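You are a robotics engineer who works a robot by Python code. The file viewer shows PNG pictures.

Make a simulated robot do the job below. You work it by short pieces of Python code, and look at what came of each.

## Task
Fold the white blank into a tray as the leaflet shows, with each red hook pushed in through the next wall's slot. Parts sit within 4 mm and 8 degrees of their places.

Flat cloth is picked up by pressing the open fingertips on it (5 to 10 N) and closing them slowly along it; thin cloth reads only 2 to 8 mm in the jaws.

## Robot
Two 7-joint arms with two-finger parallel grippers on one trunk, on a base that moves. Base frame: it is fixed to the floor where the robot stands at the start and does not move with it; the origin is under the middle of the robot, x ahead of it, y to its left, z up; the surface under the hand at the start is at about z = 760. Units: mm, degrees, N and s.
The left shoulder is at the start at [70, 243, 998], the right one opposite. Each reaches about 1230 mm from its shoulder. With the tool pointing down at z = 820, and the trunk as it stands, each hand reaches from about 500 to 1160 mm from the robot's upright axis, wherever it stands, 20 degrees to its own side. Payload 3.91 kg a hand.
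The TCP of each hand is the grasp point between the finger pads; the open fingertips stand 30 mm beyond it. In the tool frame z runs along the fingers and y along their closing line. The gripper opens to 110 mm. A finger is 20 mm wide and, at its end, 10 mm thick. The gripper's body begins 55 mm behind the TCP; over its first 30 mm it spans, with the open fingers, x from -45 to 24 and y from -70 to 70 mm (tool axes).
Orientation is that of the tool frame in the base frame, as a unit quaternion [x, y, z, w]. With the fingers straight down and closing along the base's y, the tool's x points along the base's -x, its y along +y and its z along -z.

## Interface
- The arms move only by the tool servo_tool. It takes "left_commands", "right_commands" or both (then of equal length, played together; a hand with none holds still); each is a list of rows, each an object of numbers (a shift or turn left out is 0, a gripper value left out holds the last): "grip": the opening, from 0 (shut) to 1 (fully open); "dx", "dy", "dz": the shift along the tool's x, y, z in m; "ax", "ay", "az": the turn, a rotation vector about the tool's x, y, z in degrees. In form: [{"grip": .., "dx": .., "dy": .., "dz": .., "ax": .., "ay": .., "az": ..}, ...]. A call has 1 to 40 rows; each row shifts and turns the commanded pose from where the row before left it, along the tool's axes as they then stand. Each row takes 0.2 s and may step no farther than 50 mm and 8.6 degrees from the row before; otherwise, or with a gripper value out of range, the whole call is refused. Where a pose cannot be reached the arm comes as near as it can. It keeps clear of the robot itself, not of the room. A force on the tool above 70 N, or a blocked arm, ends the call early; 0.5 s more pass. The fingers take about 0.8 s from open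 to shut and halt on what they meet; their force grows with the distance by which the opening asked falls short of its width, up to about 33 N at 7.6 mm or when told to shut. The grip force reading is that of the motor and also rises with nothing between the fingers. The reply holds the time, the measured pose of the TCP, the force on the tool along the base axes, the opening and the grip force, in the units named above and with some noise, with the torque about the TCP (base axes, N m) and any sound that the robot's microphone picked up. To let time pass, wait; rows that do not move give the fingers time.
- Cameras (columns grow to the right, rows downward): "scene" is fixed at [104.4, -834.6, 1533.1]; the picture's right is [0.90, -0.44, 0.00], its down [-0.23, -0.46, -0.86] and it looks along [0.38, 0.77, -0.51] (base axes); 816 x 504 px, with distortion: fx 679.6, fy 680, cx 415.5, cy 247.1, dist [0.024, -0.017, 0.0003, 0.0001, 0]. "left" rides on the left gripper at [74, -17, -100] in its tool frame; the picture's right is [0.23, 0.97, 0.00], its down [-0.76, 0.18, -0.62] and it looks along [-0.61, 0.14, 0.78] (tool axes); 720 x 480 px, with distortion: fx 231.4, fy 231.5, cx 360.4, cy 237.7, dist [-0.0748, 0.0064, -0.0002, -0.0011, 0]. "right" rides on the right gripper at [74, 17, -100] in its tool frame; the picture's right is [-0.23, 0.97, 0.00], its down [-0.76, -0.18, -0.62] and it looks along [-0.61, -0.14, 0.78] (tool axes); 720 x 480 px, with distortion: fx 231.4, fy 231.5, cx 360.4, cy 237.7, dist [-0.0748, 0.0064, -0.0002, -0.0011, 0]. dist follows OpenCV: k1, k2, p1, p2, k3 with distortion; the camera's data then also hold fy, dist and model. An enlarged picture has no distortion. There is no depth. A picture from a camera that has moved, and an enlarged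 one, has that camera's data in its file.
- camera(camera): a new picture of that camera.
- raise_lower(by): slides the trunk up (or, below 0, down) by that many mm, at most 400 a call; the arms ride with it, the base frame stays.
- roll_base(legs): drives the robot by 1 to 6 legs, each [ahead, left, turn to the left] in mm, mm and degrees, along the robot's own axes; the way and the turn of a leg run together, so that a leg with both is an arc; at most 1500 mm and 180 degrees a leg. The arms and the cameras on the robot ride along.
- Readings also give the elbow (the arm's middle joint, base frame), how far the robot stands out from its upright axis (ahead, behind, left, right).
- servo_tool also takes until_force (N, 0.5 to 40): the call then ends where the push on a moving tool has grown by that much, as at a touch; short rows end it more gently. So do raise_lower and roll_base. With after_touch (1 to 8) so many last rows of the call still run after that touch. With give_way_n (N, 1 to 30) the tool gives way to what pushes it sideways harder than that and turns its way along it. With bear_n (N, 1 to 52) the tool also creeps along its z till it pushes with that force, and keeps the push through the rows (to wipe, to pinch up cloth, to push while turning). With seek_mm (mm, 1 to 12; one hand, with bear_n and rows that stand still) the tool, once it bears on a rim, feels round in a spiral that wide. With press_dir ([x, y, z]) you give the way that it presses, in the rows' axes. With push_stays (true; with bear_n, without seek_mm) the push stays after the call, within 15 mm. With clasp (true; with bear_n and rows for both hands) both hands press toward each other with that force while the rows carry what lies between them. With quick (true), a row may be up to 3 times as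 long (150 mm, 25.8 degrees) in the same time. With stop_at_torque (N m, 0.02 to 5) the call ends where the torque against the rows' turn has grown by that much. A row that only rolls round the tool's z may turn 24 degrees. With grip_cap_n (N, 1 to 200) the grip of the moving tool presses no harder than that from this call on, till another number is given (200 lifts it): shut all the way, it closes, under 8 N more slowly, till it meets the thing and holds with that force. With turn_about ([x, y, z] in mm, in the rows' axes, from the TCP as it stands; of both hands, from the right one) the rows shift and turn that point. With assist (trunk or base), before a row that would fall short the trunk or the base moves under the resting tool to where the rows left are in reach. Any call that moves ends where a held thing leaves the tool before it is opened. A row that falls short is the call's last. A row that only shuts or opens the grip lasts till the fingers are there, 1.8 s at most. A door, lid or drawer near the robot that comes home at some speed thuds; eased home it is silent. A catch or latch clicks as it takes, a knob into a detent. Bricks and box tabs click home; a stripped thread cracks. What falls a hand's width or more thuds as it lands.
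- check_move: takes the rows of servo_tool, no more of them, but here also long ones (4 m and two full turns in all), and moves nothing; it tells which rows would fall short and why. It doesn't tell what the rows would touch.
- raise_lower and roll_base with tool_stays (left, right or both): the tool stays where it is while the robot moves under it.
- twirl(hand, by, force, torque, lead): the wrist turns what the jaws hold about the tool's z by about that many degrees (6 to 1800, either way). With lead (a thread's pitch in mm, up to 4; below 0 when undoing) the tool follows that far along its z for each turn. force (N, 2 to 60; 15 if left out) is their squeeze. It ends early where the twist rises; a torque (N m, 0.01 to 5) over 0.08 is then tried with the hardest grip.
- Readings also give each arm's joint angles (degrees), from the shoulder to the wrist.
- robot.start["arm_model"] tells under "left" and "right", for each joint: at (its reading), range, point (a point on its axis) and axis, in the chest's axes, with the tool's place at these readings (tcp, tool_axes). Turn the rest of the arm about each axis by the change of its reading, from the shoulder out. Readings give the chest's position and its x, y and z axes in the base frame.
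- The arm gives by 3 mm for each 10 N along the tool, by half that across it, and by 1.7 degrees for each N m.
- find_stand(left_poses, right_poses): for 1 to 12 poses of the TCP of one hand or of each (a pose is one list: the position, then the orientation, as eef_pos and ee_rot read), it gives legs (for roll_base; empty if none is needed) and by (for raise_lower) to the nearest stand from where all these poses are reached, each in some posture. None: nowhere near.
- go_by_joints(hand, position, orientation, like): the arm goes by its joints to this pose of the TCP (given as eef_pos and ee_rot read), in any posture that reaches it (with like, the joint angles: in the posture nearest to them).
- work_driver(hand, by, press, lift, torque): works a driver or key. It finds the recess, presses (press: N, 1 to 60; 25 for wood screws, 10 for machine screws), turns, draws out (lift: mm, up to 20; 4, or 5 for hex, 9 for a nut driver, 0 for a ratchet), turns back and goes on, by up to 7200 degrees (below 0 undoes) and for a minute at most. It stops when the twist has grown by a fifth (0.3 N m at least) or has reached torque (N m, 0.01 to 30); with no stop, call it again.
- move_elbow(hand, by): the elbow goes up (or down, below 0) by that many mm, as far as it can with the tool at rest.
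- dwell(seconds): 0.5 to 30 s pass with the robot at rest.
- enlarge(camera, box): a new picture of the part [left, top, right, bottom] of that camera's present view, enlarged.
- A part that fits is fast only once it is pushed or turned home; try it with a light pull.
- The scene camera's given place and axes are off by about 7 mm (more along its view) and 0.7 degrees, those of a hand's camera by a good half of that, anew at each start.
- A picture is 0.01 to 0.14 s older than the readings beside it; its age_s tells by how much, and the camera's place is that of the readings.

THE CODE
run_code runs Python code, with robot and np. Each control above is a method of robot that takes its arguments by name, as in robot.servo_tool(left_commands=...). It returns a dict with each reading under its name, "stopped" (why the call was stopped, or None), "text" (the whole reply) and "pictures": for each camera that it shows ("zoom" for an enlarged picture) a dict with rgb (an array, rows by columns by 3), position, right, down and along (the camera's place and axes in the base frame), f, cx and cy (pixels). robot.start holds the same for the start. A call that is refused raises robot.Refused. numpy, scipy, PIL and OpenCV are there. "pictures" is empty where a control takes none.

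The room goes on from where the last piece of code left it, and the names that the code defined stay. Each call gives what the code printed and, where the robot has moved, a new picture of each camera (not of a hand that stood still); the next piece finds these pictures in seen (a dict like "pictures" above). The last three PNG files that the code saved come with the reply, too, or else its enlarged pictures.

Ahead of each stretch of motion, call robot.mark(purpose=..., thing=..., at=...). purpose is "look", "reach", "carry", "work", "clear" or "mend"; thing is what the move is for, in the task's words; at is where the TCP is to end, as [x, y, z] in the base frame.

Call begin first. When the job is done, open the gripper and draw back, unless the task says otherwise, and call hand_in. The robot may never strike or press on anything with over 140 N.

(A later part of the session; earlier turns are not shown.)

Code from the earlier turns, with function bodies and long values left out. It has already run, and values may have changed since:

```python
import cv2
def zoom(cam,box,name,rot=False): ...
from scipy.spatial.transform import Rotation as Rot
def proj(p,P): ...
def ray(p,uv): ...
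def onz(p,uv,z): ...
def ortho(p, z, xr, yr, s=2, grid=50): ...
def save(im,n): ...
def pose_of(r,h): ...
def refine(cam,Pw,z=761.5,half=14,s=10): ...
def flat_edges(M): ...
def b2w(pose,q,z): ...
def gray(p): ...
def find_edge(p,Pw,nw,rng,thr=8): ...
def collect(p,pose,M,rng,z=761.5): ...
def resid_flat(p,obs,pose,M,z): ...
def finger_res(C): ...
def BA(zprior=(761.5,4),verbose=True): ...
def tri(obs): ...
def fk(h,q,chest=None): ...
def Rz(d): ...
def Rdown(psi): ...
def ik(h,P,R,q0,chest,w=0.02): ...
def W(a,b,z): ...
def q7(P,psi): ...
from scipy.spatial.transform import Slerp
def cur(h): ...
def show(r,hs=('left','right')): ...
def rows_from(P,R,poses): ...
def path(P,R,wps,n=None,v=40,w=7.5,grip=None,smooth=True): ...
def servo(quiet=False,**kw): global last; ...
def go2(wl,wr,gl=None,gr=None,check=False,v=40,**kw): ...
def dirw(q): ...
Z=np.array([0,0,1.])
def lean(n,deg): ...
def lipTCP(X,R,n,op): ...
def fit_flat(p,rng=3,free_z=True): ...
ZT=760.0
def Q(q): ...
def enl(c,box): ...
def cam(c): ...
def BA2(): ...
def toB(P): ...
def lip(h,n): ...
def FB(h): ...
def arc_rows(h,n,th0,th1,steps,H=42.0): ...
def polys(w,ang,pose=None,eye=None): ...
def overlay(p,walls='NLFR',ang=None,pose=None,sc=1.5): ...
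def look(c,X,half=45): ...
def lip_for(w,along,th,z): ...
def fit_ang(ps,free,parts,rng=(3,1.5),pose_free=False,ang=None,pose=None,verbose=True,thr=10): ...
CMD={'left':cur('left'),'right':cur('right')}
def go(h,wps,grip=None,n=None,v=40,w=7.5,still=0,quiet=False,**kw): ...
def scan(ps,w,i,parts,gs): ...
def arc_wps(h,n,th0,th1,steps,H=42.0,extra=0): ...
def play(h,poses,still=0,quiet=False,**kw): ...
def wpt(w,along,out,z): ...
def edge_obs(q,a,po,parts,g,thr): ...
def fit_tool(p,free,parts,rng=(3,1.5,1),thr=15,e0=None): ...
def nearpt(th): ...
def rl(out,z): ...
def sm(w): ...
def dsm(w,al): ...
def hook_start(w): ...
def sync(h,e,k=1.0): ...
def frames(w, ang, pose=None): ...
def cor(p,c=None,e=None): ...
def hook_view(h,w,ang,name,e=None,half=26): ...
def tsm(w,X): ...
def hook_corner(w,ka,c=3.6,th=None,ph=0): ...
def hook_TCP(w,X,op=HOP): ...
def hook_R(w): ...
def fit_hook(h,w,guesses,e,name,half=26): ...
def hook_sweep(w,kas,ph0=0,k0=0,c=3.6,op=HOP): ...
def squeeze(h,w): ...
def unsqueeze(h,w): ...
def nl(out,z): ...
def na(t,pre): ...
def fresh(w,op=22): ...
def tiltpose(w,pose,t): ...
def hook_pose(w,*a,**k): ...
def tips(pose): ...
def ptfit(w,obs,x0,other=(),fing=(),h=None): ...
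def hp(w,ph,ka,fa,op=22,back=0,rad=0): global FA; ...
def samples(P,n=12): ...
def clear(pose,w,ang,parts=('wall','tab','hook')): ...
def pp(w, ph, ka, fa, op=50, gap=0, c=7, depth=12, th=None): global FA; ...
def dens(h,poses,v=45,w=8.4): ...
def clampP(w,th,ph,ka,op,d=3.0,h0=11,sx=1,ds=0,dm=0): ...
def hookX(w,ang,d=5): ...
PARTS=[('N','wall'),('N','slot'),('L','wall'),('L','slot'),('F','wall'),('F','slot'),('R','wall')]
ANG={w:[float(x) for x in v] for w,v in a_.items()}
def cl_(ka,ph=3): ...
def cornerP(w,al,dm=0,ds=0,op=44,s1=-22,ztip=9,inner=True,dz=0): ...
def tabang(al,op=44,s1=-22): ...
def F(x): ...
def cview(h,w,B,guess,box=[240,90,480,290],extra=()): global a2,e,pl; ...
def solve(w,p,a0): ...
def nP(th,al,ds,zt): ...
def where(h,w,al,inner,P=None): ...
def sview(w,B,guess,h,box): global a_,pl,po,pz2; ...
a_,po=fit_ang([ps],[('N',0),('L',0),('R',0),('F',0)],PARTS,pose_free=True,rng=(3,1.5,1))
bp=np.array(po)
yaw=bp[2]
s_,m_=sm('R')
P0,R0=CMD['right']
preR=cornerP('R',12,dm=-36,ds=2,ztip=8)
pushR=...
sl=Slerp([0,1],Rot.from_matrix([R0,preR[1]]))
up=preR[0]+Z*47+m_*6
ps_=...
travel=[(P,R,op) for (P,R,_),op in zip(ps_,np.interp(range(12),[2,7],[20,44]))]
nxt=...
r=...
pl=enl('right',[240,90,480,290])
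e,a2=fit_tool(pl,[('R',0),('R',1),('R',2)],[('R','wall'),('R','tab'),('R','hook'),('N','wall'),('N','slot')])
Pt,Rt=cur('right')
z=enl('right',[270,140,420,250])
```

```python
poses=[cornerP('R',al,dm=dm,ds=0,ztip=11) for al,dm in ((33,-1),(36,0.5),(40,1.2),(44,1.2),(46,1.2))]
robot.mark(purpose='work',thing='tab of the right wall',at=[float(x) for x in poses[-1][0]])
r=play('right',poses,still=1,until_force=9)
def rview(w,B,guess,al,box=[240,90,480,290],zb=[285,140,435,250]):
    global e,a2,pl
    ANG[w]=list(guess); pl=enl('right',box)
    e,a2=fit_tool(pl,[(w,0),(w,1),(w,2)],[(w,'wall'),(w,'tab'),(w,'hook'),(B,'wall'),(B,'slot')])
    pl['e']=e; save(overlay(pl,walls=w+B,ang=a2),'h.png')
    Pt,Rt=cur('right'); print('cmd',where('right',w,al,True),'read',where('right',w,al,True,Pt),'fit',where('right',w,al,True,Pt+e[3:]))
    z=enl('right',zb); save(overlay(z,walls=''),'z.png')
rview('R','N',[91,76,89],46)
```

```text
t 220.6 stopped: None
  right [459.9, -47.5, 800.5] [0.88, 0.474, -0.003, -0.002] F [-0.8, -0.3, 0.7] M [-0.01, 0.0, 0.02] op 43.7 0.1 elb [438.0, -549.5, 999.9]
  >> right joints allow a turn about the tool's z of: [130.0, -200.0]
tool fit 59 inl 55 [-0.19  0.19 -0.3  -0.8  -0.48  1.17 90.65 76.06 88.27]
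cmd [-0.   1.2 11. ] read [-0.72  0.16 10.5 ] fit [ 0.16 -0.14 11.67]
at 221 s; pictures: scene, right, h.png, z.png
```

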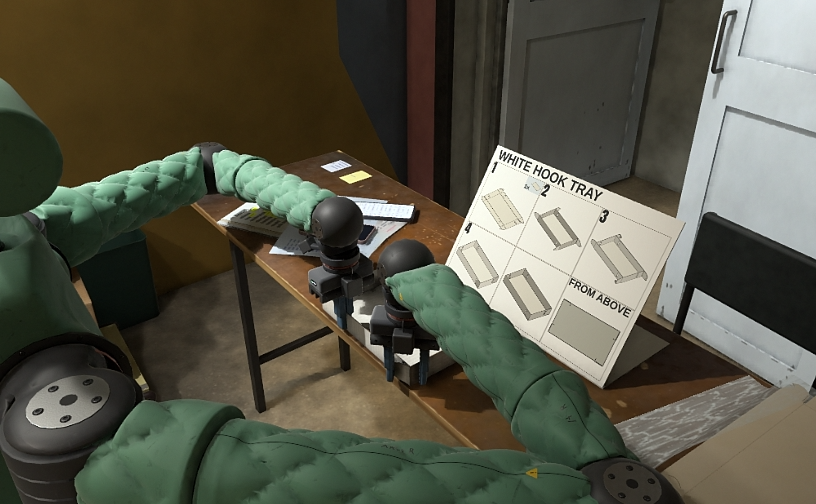

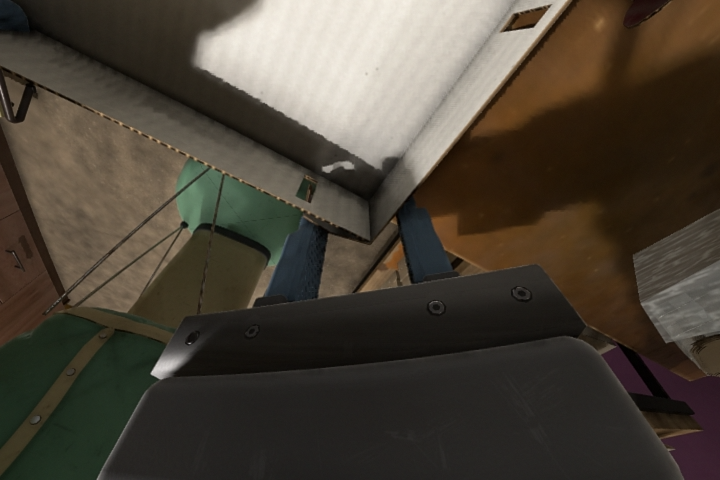

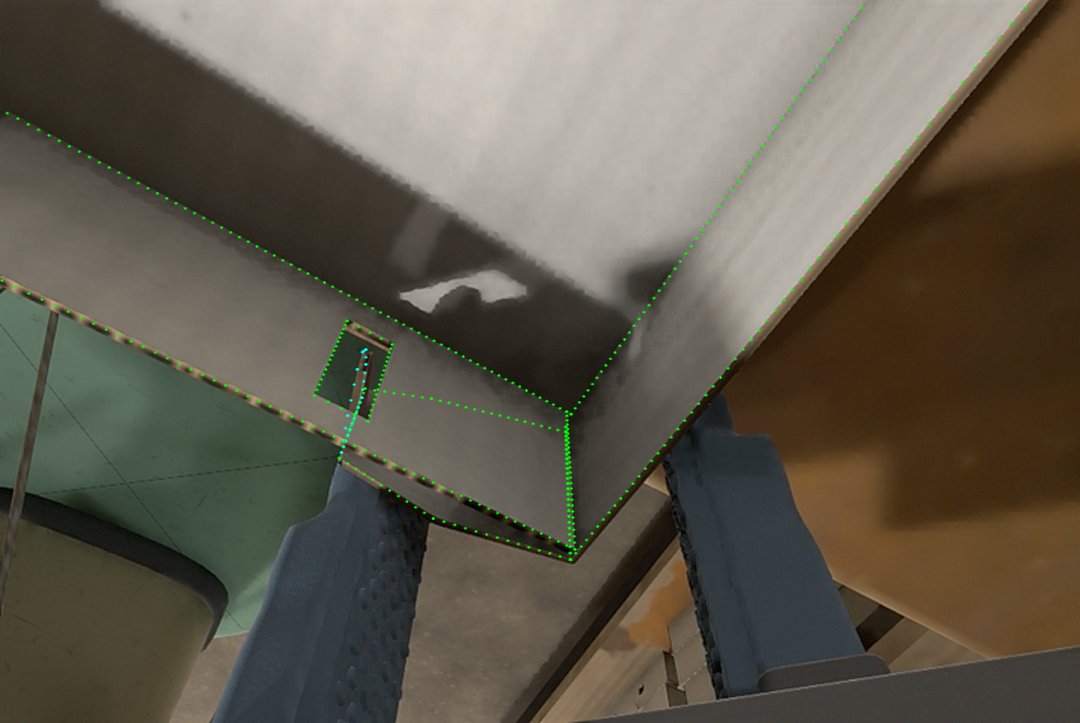

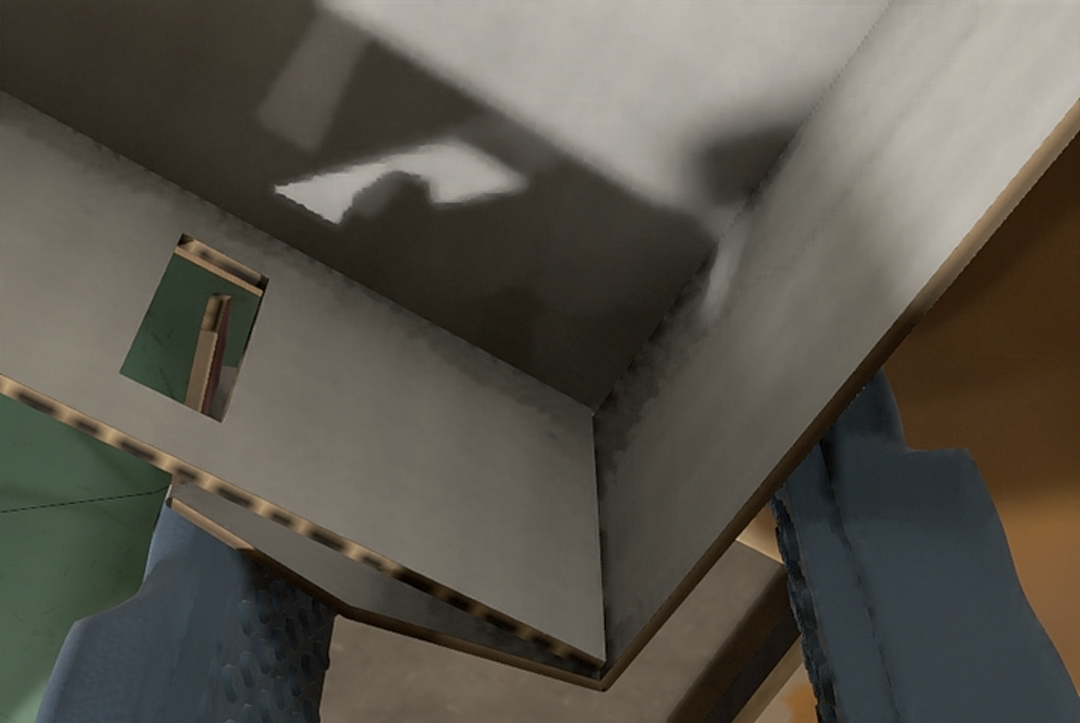

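```python
poses=[cornerP('R',al,dm=dm,ds=ds,ztip=11) for al,dm,ds in ((49,1.2,0),(53,1.2,-.4),(56,1.2,-.9),(58,1.2,-1.4))]
robot.mark(purpose='work',thing='tab of the right wall',at=[float(x) for x in poses[-1][0]])
r=play('right',poses,still=2,until_force=8)
rview('R','N',[90.5,89,88],58)
```

```text
t 222.0 stopped: None
  right [462.7, -42.9, 799.2] [0.925, 0.379, -0.001, 0.0] F [-2.11, -0.54, -0.08] M [-0.02, 0.04, 0.07] op 43.8 0.3 elb [444.0, -542.7, 1001.4]
  >> right joints allow a turn about the tool's z of: [120.0, -220.0]
  >> heard: click
tool fit 48 inl 45 [ -0.39   0.09  -0.81  -3.83  -0.75   1.24  90.13  82.98 104.73]
cmd [-1.4  1.2 11. ] read [-2.09 -0.42  9.2 ] fit [ 1.82 -0.35 10.44]
at 222 s; pictures: scene, right, h.png, z.png
```

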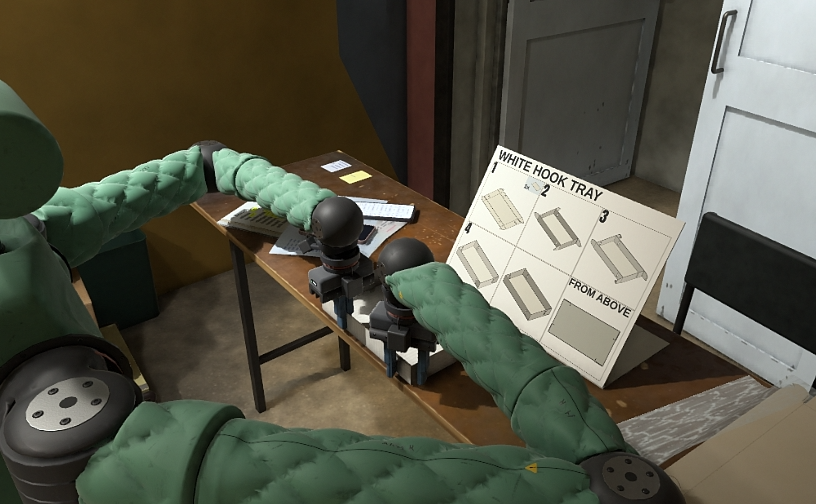

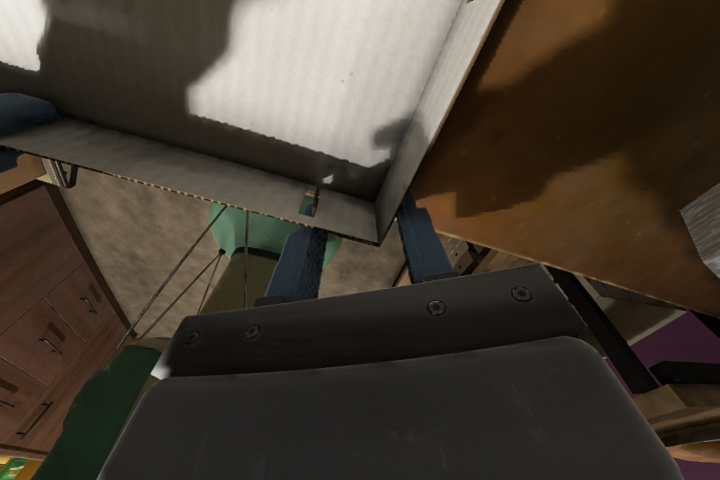

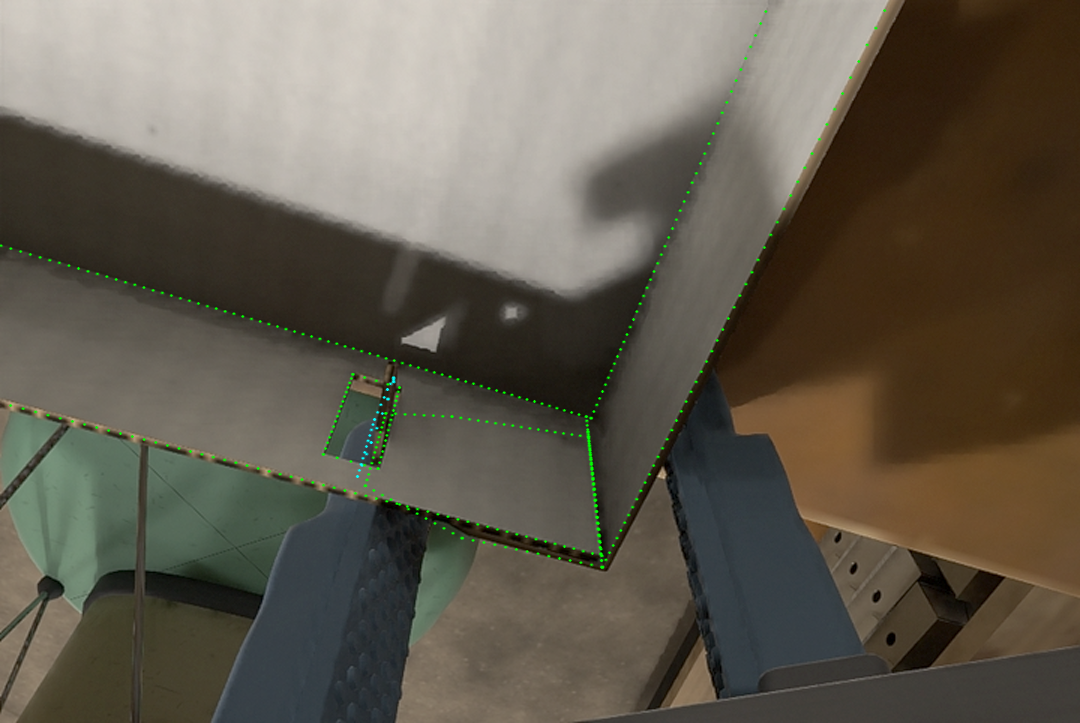

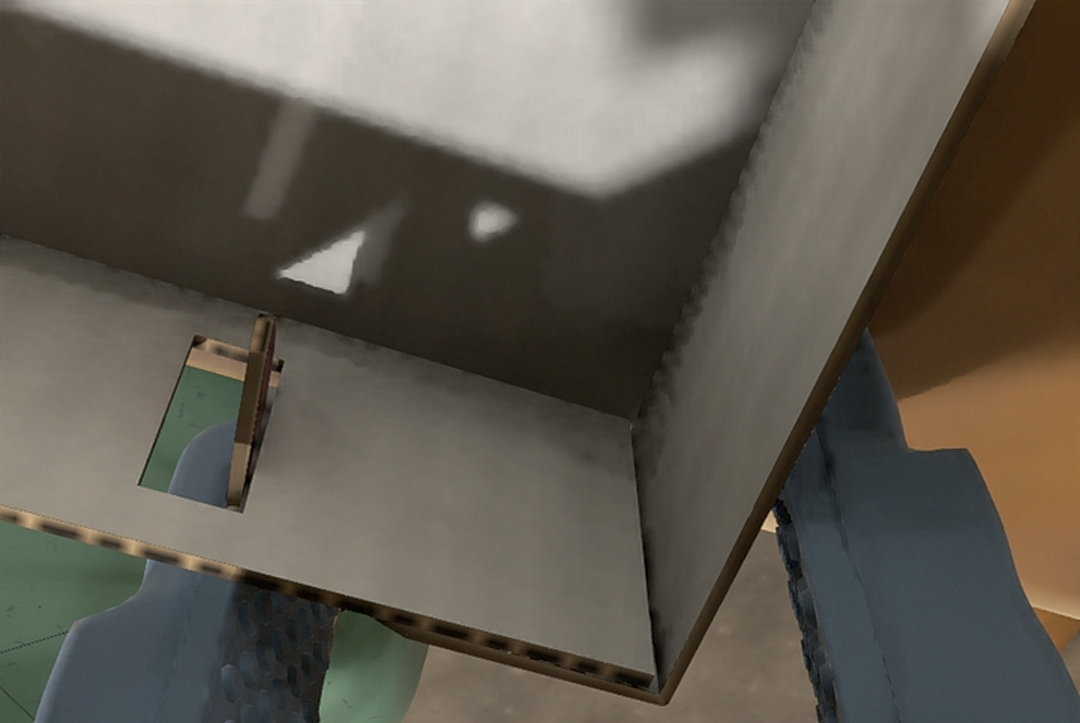

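```python
ANG['R']=[90.3,90,89]; s_,m_=sm('F')
def blockP(s,m,zt=11):
    O=frames('F',[90,0,0])[3][0]+.8*m_; O=np.array([O[0],O[1],ZT]); return (O+s_*s+m_*m+Z*(zt+30),Rdown(yaw-90),3)
P0,R0=CMD['right']; xb=-R0[:,0]; pre=blockP(24,-21)
sl=Slerp([0,1],Rot.from_matrix([R0,pre[1]]))
a0=[(P0+xb*1.5,R0,50),(P0+xb*5+Z*3,R0,50),(P0+xb*7+Z*18,R0,50)]
up=pre[0]+Z*45+m_*4
ps_=path(a0[-1][0],R0,[(P0+xb*7+Z*43,sl(.05).as_matrix()),((P0+Z*43+up)/2+Z*8+s_*8,sl(.5).as_matrix()),(up,sl(.95).as_matrix()),(pre[0]+Z*30,pre[1]),pre[:2]],n=11,v=25)
poses=a0+[(P,R,op) for (P,R,_),op in zip(ps_,np.interp(range(11),[1,5],[50,3]))]
cl=[(min(min(clear(p,w,ANG[w]).values()) for w in 'NRF')) for p in poses]; print(cl)
if min(cl[3:])>3:
    robot.mark(purpose='reach',thing='tab of the far wall',at=[float(x) for x in pre[0]])
    r=play('right',dens('right',poses))
    pl=enl('right',[120,40,480,280])
    e,a2=fit_tool(pl,[('F',0),('F',1),('F',2),('R',0)],[('F','wall'),('F','tab'),('F','hook'),('R','wall'),('R','slot')])
    pl['e']=e; save(overlay(pl,walls='FRN',ang=a2),'h.png')
    print((cur('right')[0]+e[3:]-CMD['right'][0])@np.stack([s_,m_,Z],1))
```

```text
[1.2, 4.2, 5.2, 4.7, 10.8, 13.9, 15.7, 18.1, 17.2, 16.5, 13.9, 8.8, 7.3, 4.1]
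t 225.4 stopped: None
  right [639.2, -43.3, 800.1] [0.624, 0.781, -0.002, -0.004] F [-0.1, -0.4, 0.4] M [0.03, 0.04, 0.03] op 2.7 0.2 elb [462.0, -515.9, 996.2]
  >> right joints allow a turn about the tool's z of: [200.0, -140.0]
tool fit 54 inl 52 [ 0.23  0.19 -0.13  0.89 -0.76  1.91 89.77 -0.91 91.38 88.72]
[ 1.25 -2.66  1.01]
at 225 s; pictures: scene, right, h.png
```

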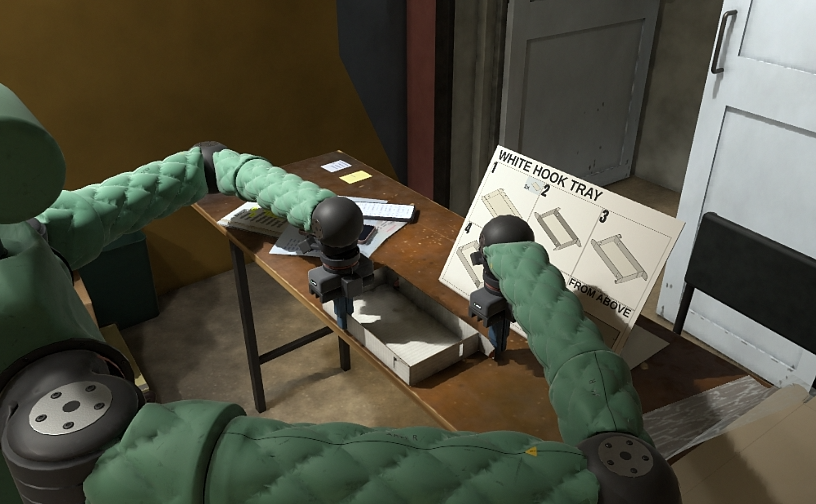

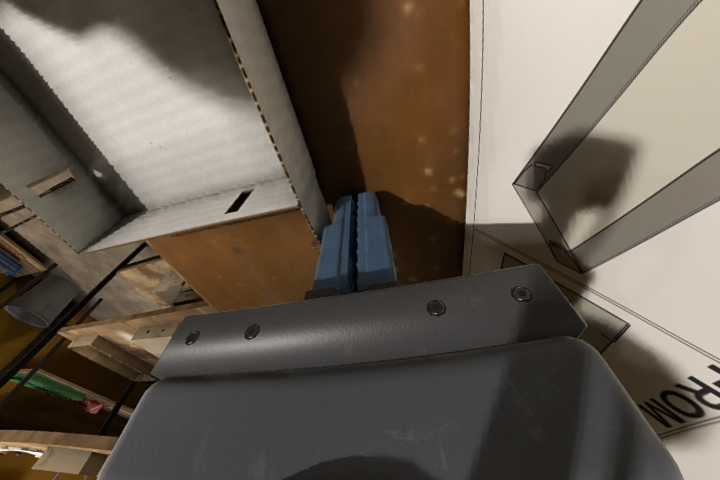

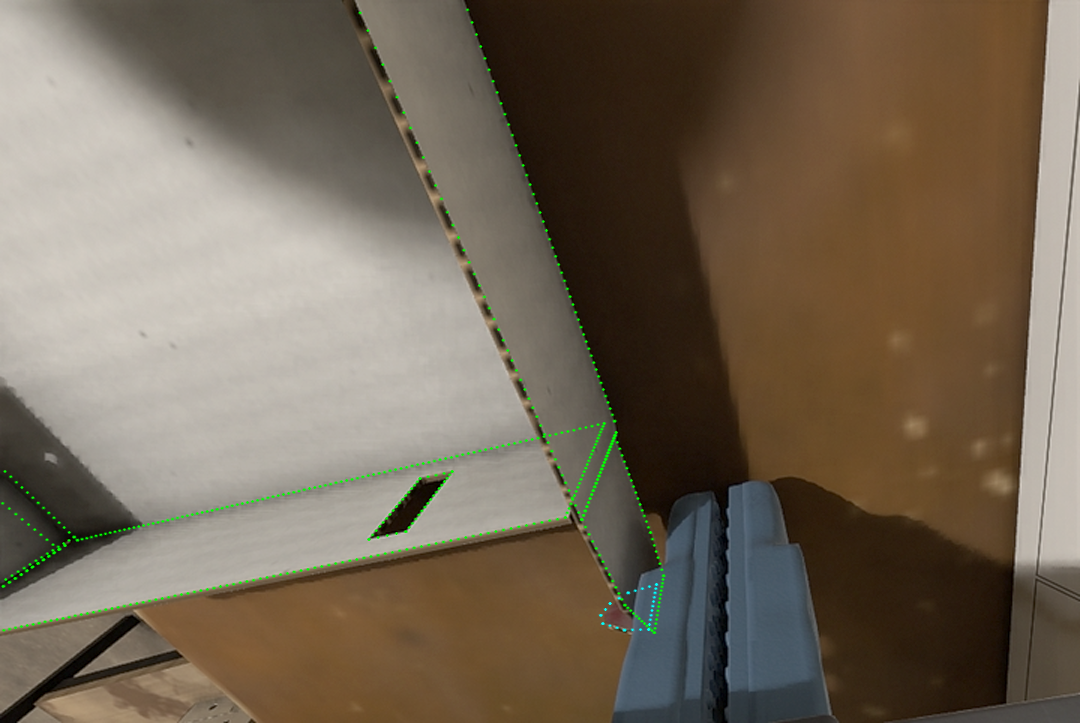

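```python
ANG['F']=[90,0,92]
pts=[(23.5,-13),(23.5,-3),(24,8),(23.5,18),(21.5,25),(18,29)]
print([solve('F',blockP(*x),[90,0,92])[1] for x in pts])
poses=[blockP(s-0.8,m+1)[:2] for s,m in pts]
robot.mark(purpose='work',thing='tab of the far wall',at=[float(x) for x in poses[-1][0]])
r=play('right',poses,still=1)
z=enl('right',[300,120,480,240]); save(overlay(z,walls=''),'z.png')
pz2=look('scene',frames('F',[90,90,90])[4][0]+Z*20,45); save(overlay(pz2,walls=''),'s.png')
```

```text
[17, 48, 59, 0, 0, 0]
t 227.0 stopped: None
  right [589.2, -48.1, 800.4] [0.625, 0.781, -0.001, -0.003] F [0.4, 0.1, -0.2] M [0.01, -0.04, -0.01] op 2.4 0.0 elb [450.5, -534.9, 997.1]
  >> right joints allow a turn about the tool's z of: [190.0, -140.0]
at 227 s; pictures: scene, right, z.png, s.png
```

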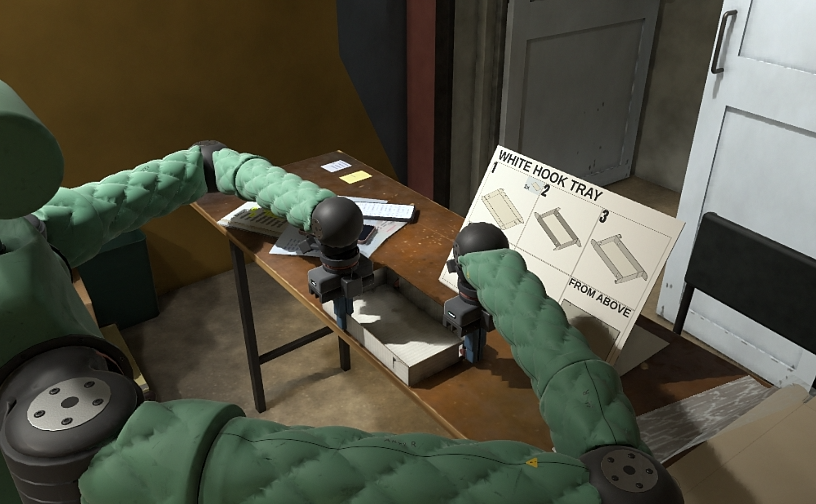

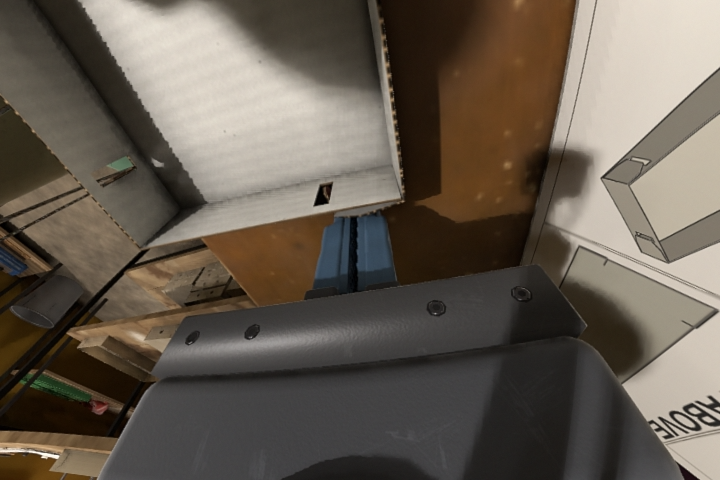

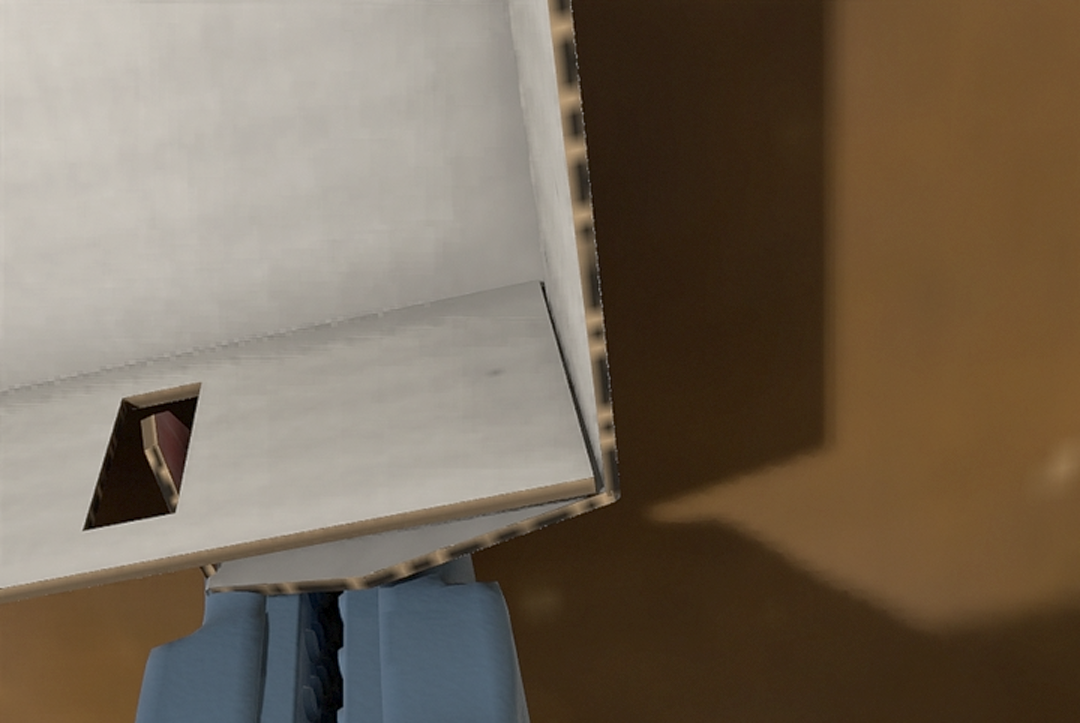

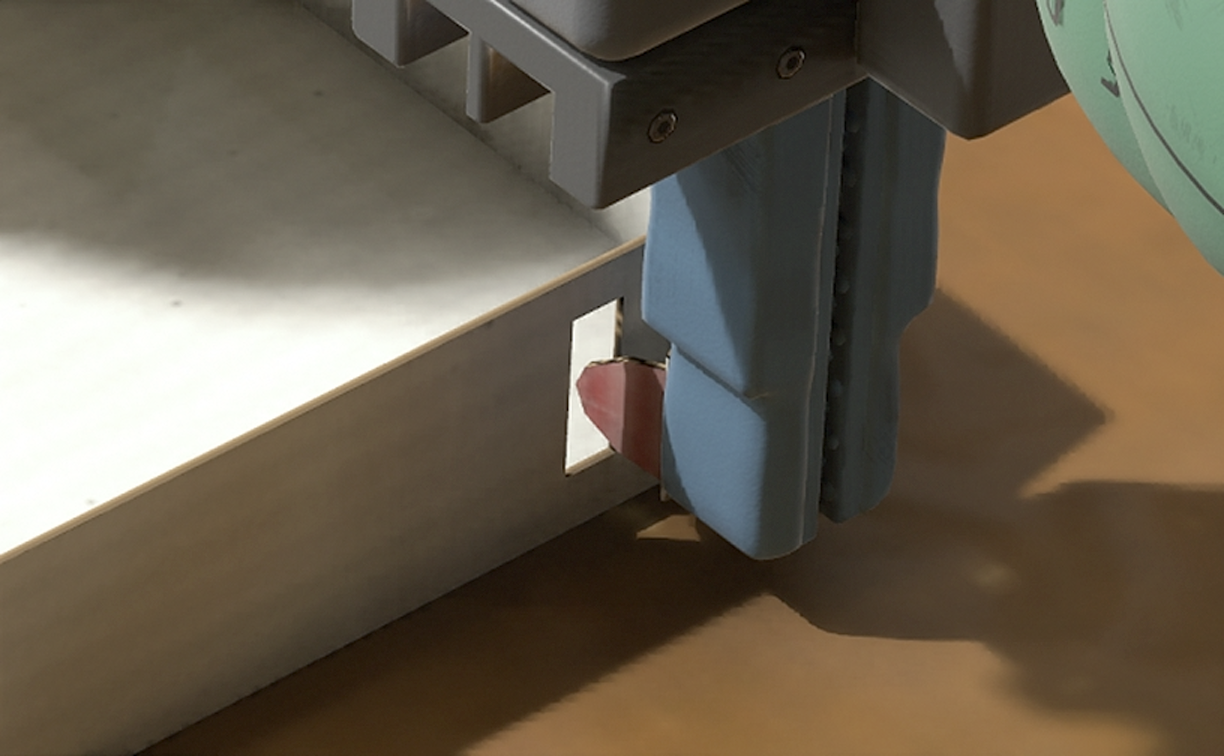

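```python
poses=[blockP(s,m)[:2] for s,m in ((15,31),(12.5,31.5),(10.5,31.5),(9,31.5))]
robot.mark(purpose='work',thing='tab of the far wall',at=[float(x) for x in poses[-1][0]])
r=play('right',poses,still=2,until_force=6)
z=enl('right',[300,120,480,240]); save(overlay(z,walls=''),'z.png')
pz2=look('scene',frames('F',[90,90,90])[4][0]+Z*20,45); save(overlay(pz2,walls=''),'s.png')
```

```text
t 228.3 stopped: None
  right [586.4, -42.0, 799.8] [0.626, 0.78, -0.001, -0.003] F [2.89, -3.67, 1.22] M [0.0, -0.02, -0.05] op 2.8 1.6 elb [454.6, -529.7, 996.5]
  >> right joints allow a turn about the tool's z of: [190.0, -140.0]
  >> heard: click
at 228 s; pictures: scene, right, z.png, s.png
```

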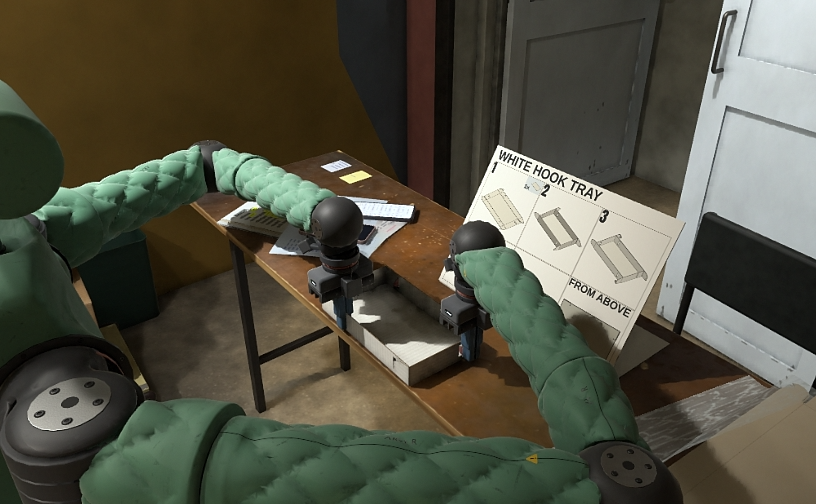

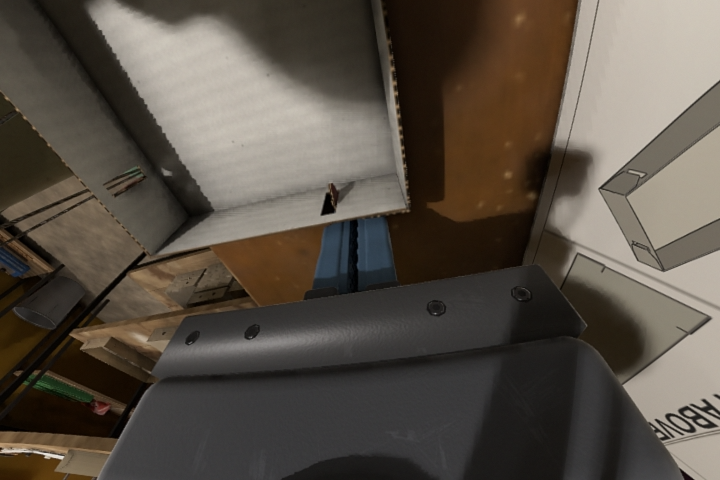

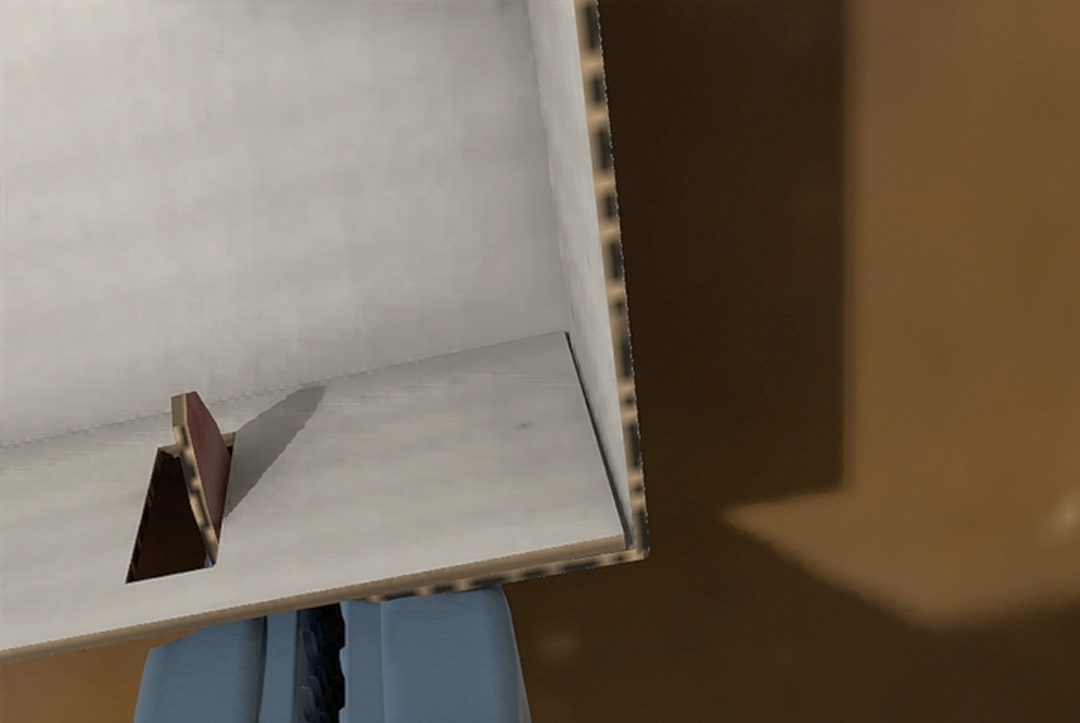

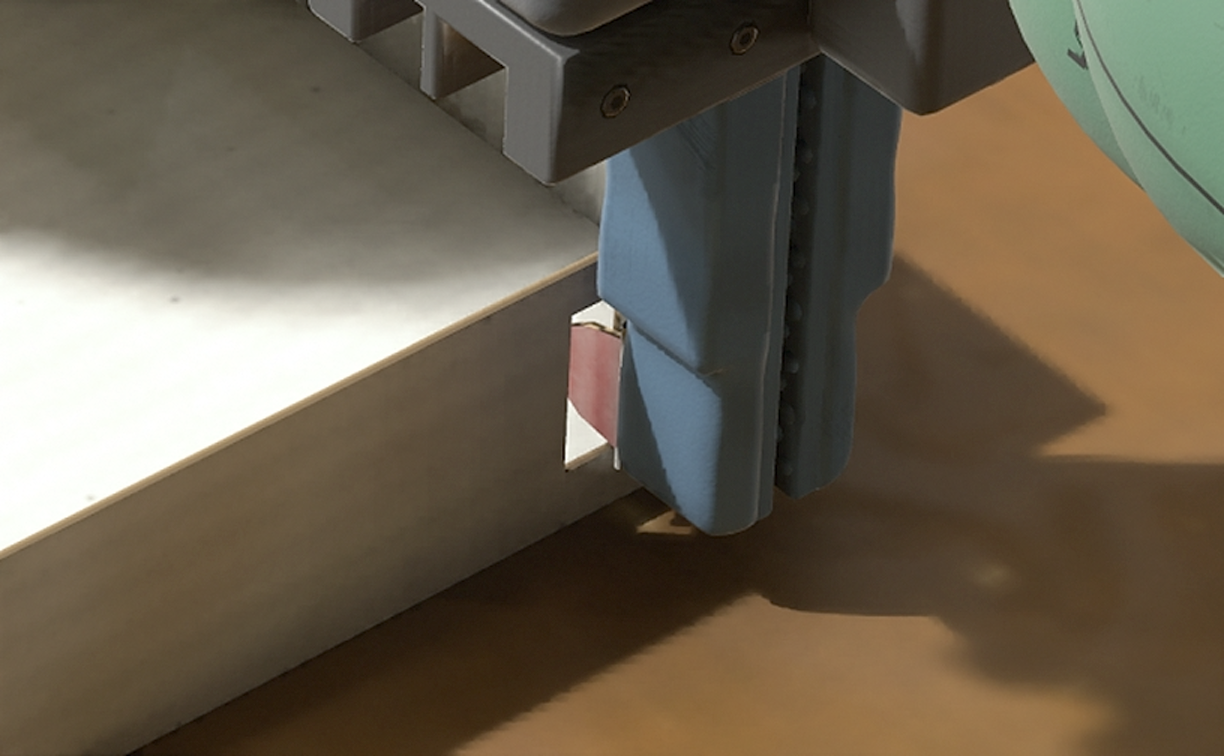

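```python
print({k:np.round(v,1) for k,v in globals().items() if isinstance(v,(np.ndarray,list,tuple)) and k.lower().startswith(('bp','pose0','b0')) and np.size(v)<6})
p0=dict(robot.start['pictures']['scene']); p0['cam']='scene'
im=overlay(p0,ang={w:[90,90,90] for w in 'NLFR'},sc=3); save(im[600:1400,650:1900],'s0.png')
```

```text
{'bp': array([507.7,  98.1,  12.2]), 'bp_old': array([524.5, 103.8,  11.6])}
at 228 s; pictures: s0.png
```

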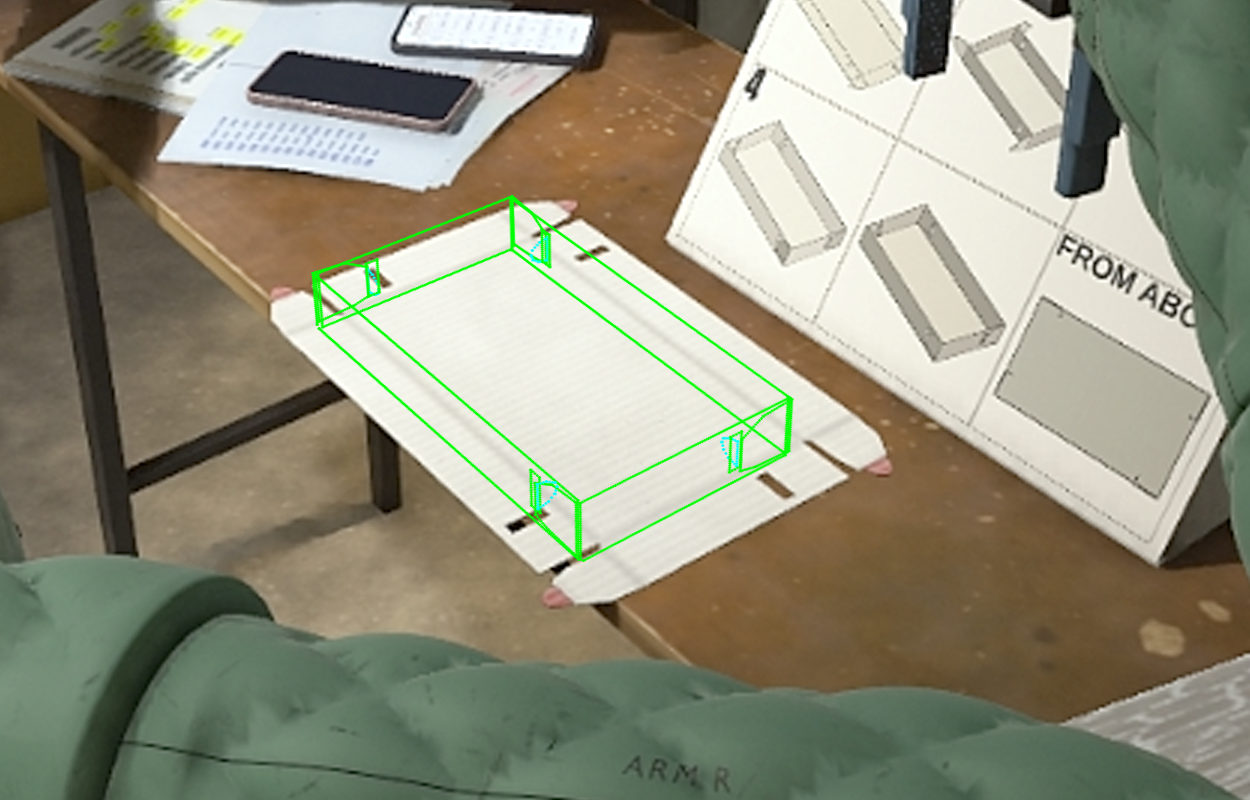

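```python
Pl,Rl=CMD['left']; Pr,Rr=CMD['right']; sF=sm('F')[0]
L=[(Pl,Rl),(Pl,Rl),(Pl,Rl,34),(Pl,Rl,34),(Pl+Z*4,Rl,34),(Pl+Z*20,Rl,40),(Pl+Z*48,Rl,60),(Pl+Z*80,Rl,85),(Pl+Z*108,Rl,100),(Pl+Z*122,Rl,100)]
Rp=[(Pr+sF*a+Z*z,Rr,op) for a,z,op in ((3,0,3),(8,1,3),(13,6,3),(17,18,20),(20,36,40),(22,56,60),(24,76,80),(25,96,100),(26,112,100),(26,120,100))]
robot.mark(purpose='clear',thing='folded tray',at=[float(x) for x in L[-1][0]])
r=servo(left_commands=rows_from(Pl,Rl,L),right_commands=rows_from(Pr,Rr,Rp))
CMD['left']=cur('left') if r['stopped'] else L[-1][:2]; CMD['right']=cur('right') if r['stopped'] else Rp[-1][:2]
ANG={w:[90.,90.,90.] for w in 'NLFR'}
ps=enl('scene',[300,255,500,395]); a_,po=fit_ang([ps],[('N',0),('L',0),('R',0),('F',0)],PARTS,pose_free=True,rng=(3,1.5,1)); bp=np.array(po); yaw=bp[2]
save(overlay(ps,walls=''),'s.png')
```

```text
t 231.5 stopped: None
  left [420.7, 141.9, 916.0] [0.629, 0.778, 0.0, 0.0] F [-0.7, -0.8, 0.6] M [0.0, 0.0, -0.01] op 100.0 0.1 elb [287.5, 617.2, 1021.7]
  right [590.2, -68.0, 919.0] [0.625, 0.781, 0.0, -0.003] F [-0.2, -0.4, 1.0] M [0.03, 0.02, 0.01] op 100.1 0.0 elb [441.2, -544.3, 1050.5]
  >> left joints allow a turn about the tool's z of: [170.0, -170.0]
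  >> right joints allow a turn about the tool's z of: [200.0, -140.0]
fit 135 inl 117 {'N0': 92.0, 'L0': 88.8, 'R0': 94.6, 'F0': 89.7} [506.15  97.17  12.1 ]
at 232 s; pictures: scene, right, left, s.png
```

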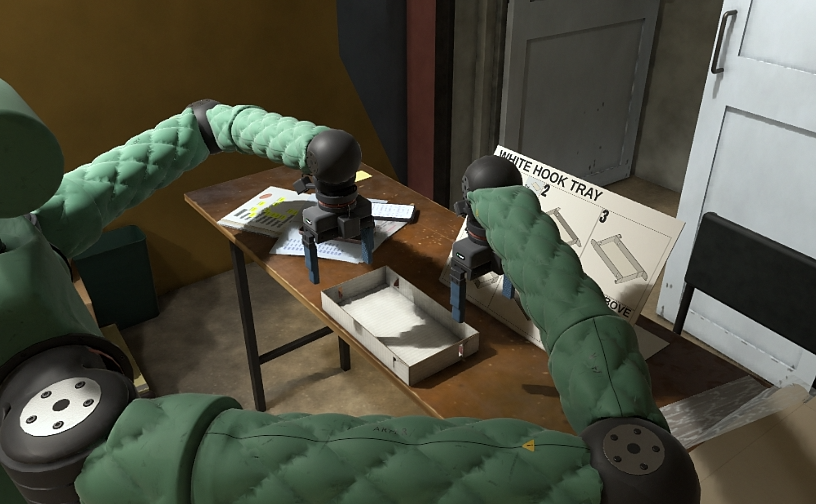

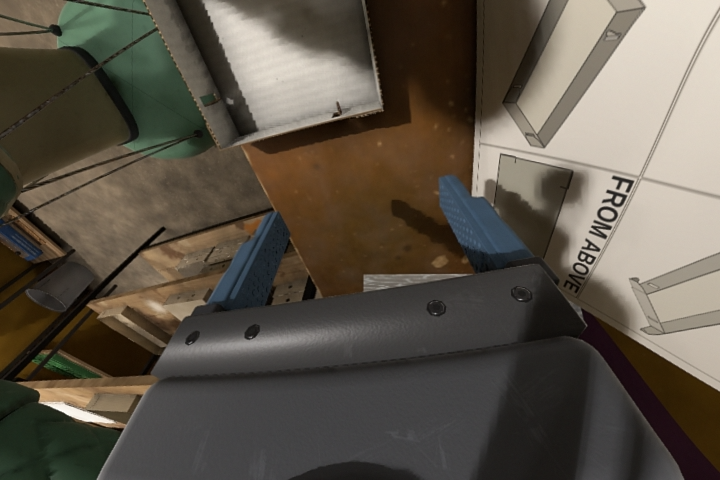

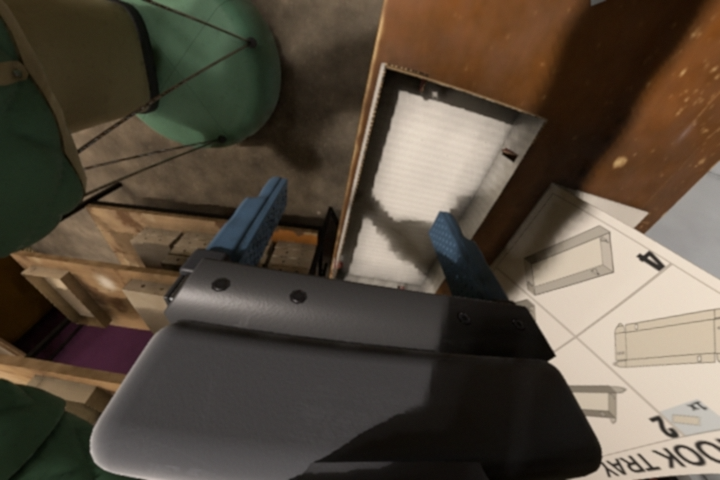

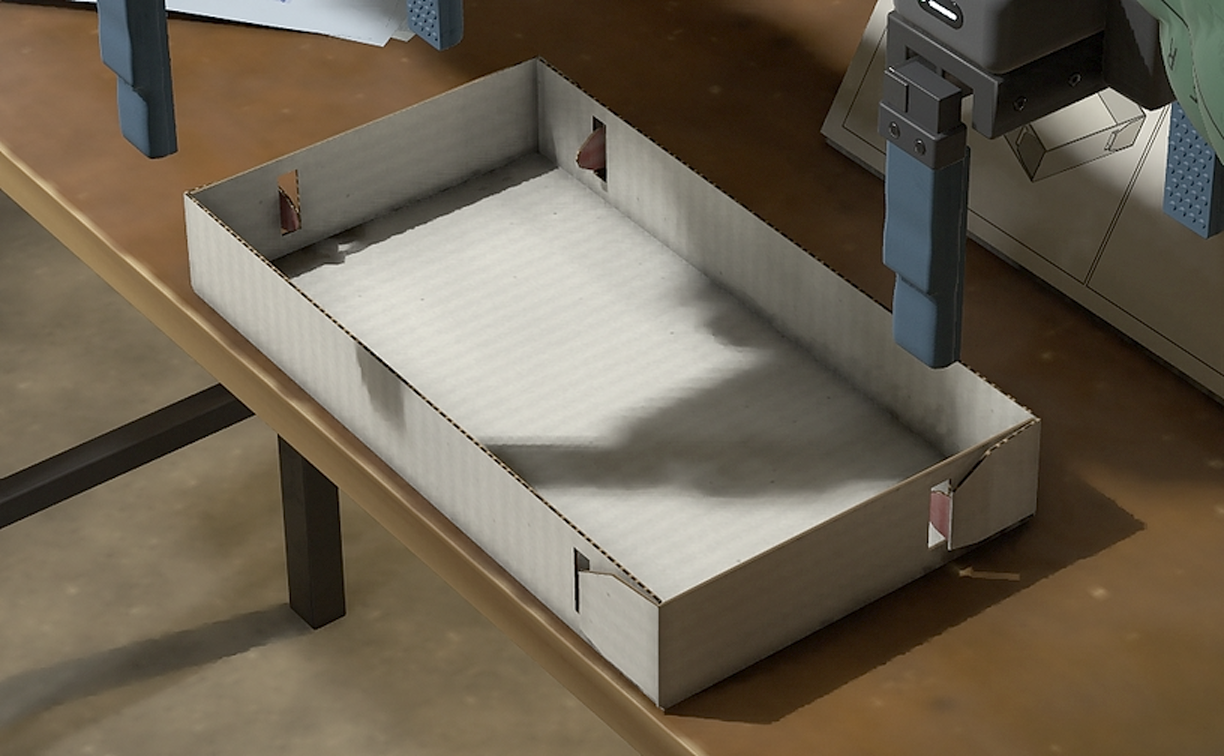

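```python
last=robot.dwell(seconds=3); show(last)
ps=enl('scene',[300,255,500,395]); a_,po=fit_ang([ps],[],PARTS+[('R','slot')],pose_free=True,rng=(3,1.5,1)); bp=np.array(po); yaw=bp[2]
def tile(ims): 
    ims=[cv2.resize(i,(720,470),interpolation=cv2.INTER_AREA) for i in ims]; return np.vstack([np.hstack(ims[:2]),np.hstack(ims[2:])])
ims=[]
for w in 'NLRF':
    z=look('scene',frames(w,[90,90,90])[4][0]+Z*20,30); o=overlay(z); H_,W_=o.shape[:2]; ims.append(o[H_//4:3*H_//4,W_//4:3*W_//4])
save(tile(ims),'c1.png')
ims=[]
for w,h in zip('NLRF',('left','left','right','right')):
    z=look(h,frames(w,[90,90,90])[4][0]+Z*20,30); ims.append(overlay(z,walls=''))
save(tile(ims),'c2.png')
p1=cam('scene'); a=robot.start['pictures']['scene']['rgb']; save(cv2.resize(np.vstack([a[130:480],p1['rgb'][130:480]]),None,fx=1.5,fy=1.5),'c3.png')
```

```text
t 234.5 stopped: None
  left [420.7, 141.9, 916.0] [0.629, 0.778, 0.0, 0.0] F [0.13, -0.03, -0.08] M [0.0, 0.0, 0.03] op 100.0 0.1 elb [287.5, 617.2, 1021.7]
  right [590.2, -68.1, 919.0] [0.625, 0.781, 0.0, -0.003] F [0.05, 0.16, 0.09] M [0.02, 0.01, 0.01] op 100.1 0.1 elb [441.2, -544.3, 1050.5]
fit 131 inl 93 {} [507.06  98.3   12.22]
at 235 s; pictures: scene, c1.png, c2.png, c3.png
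```

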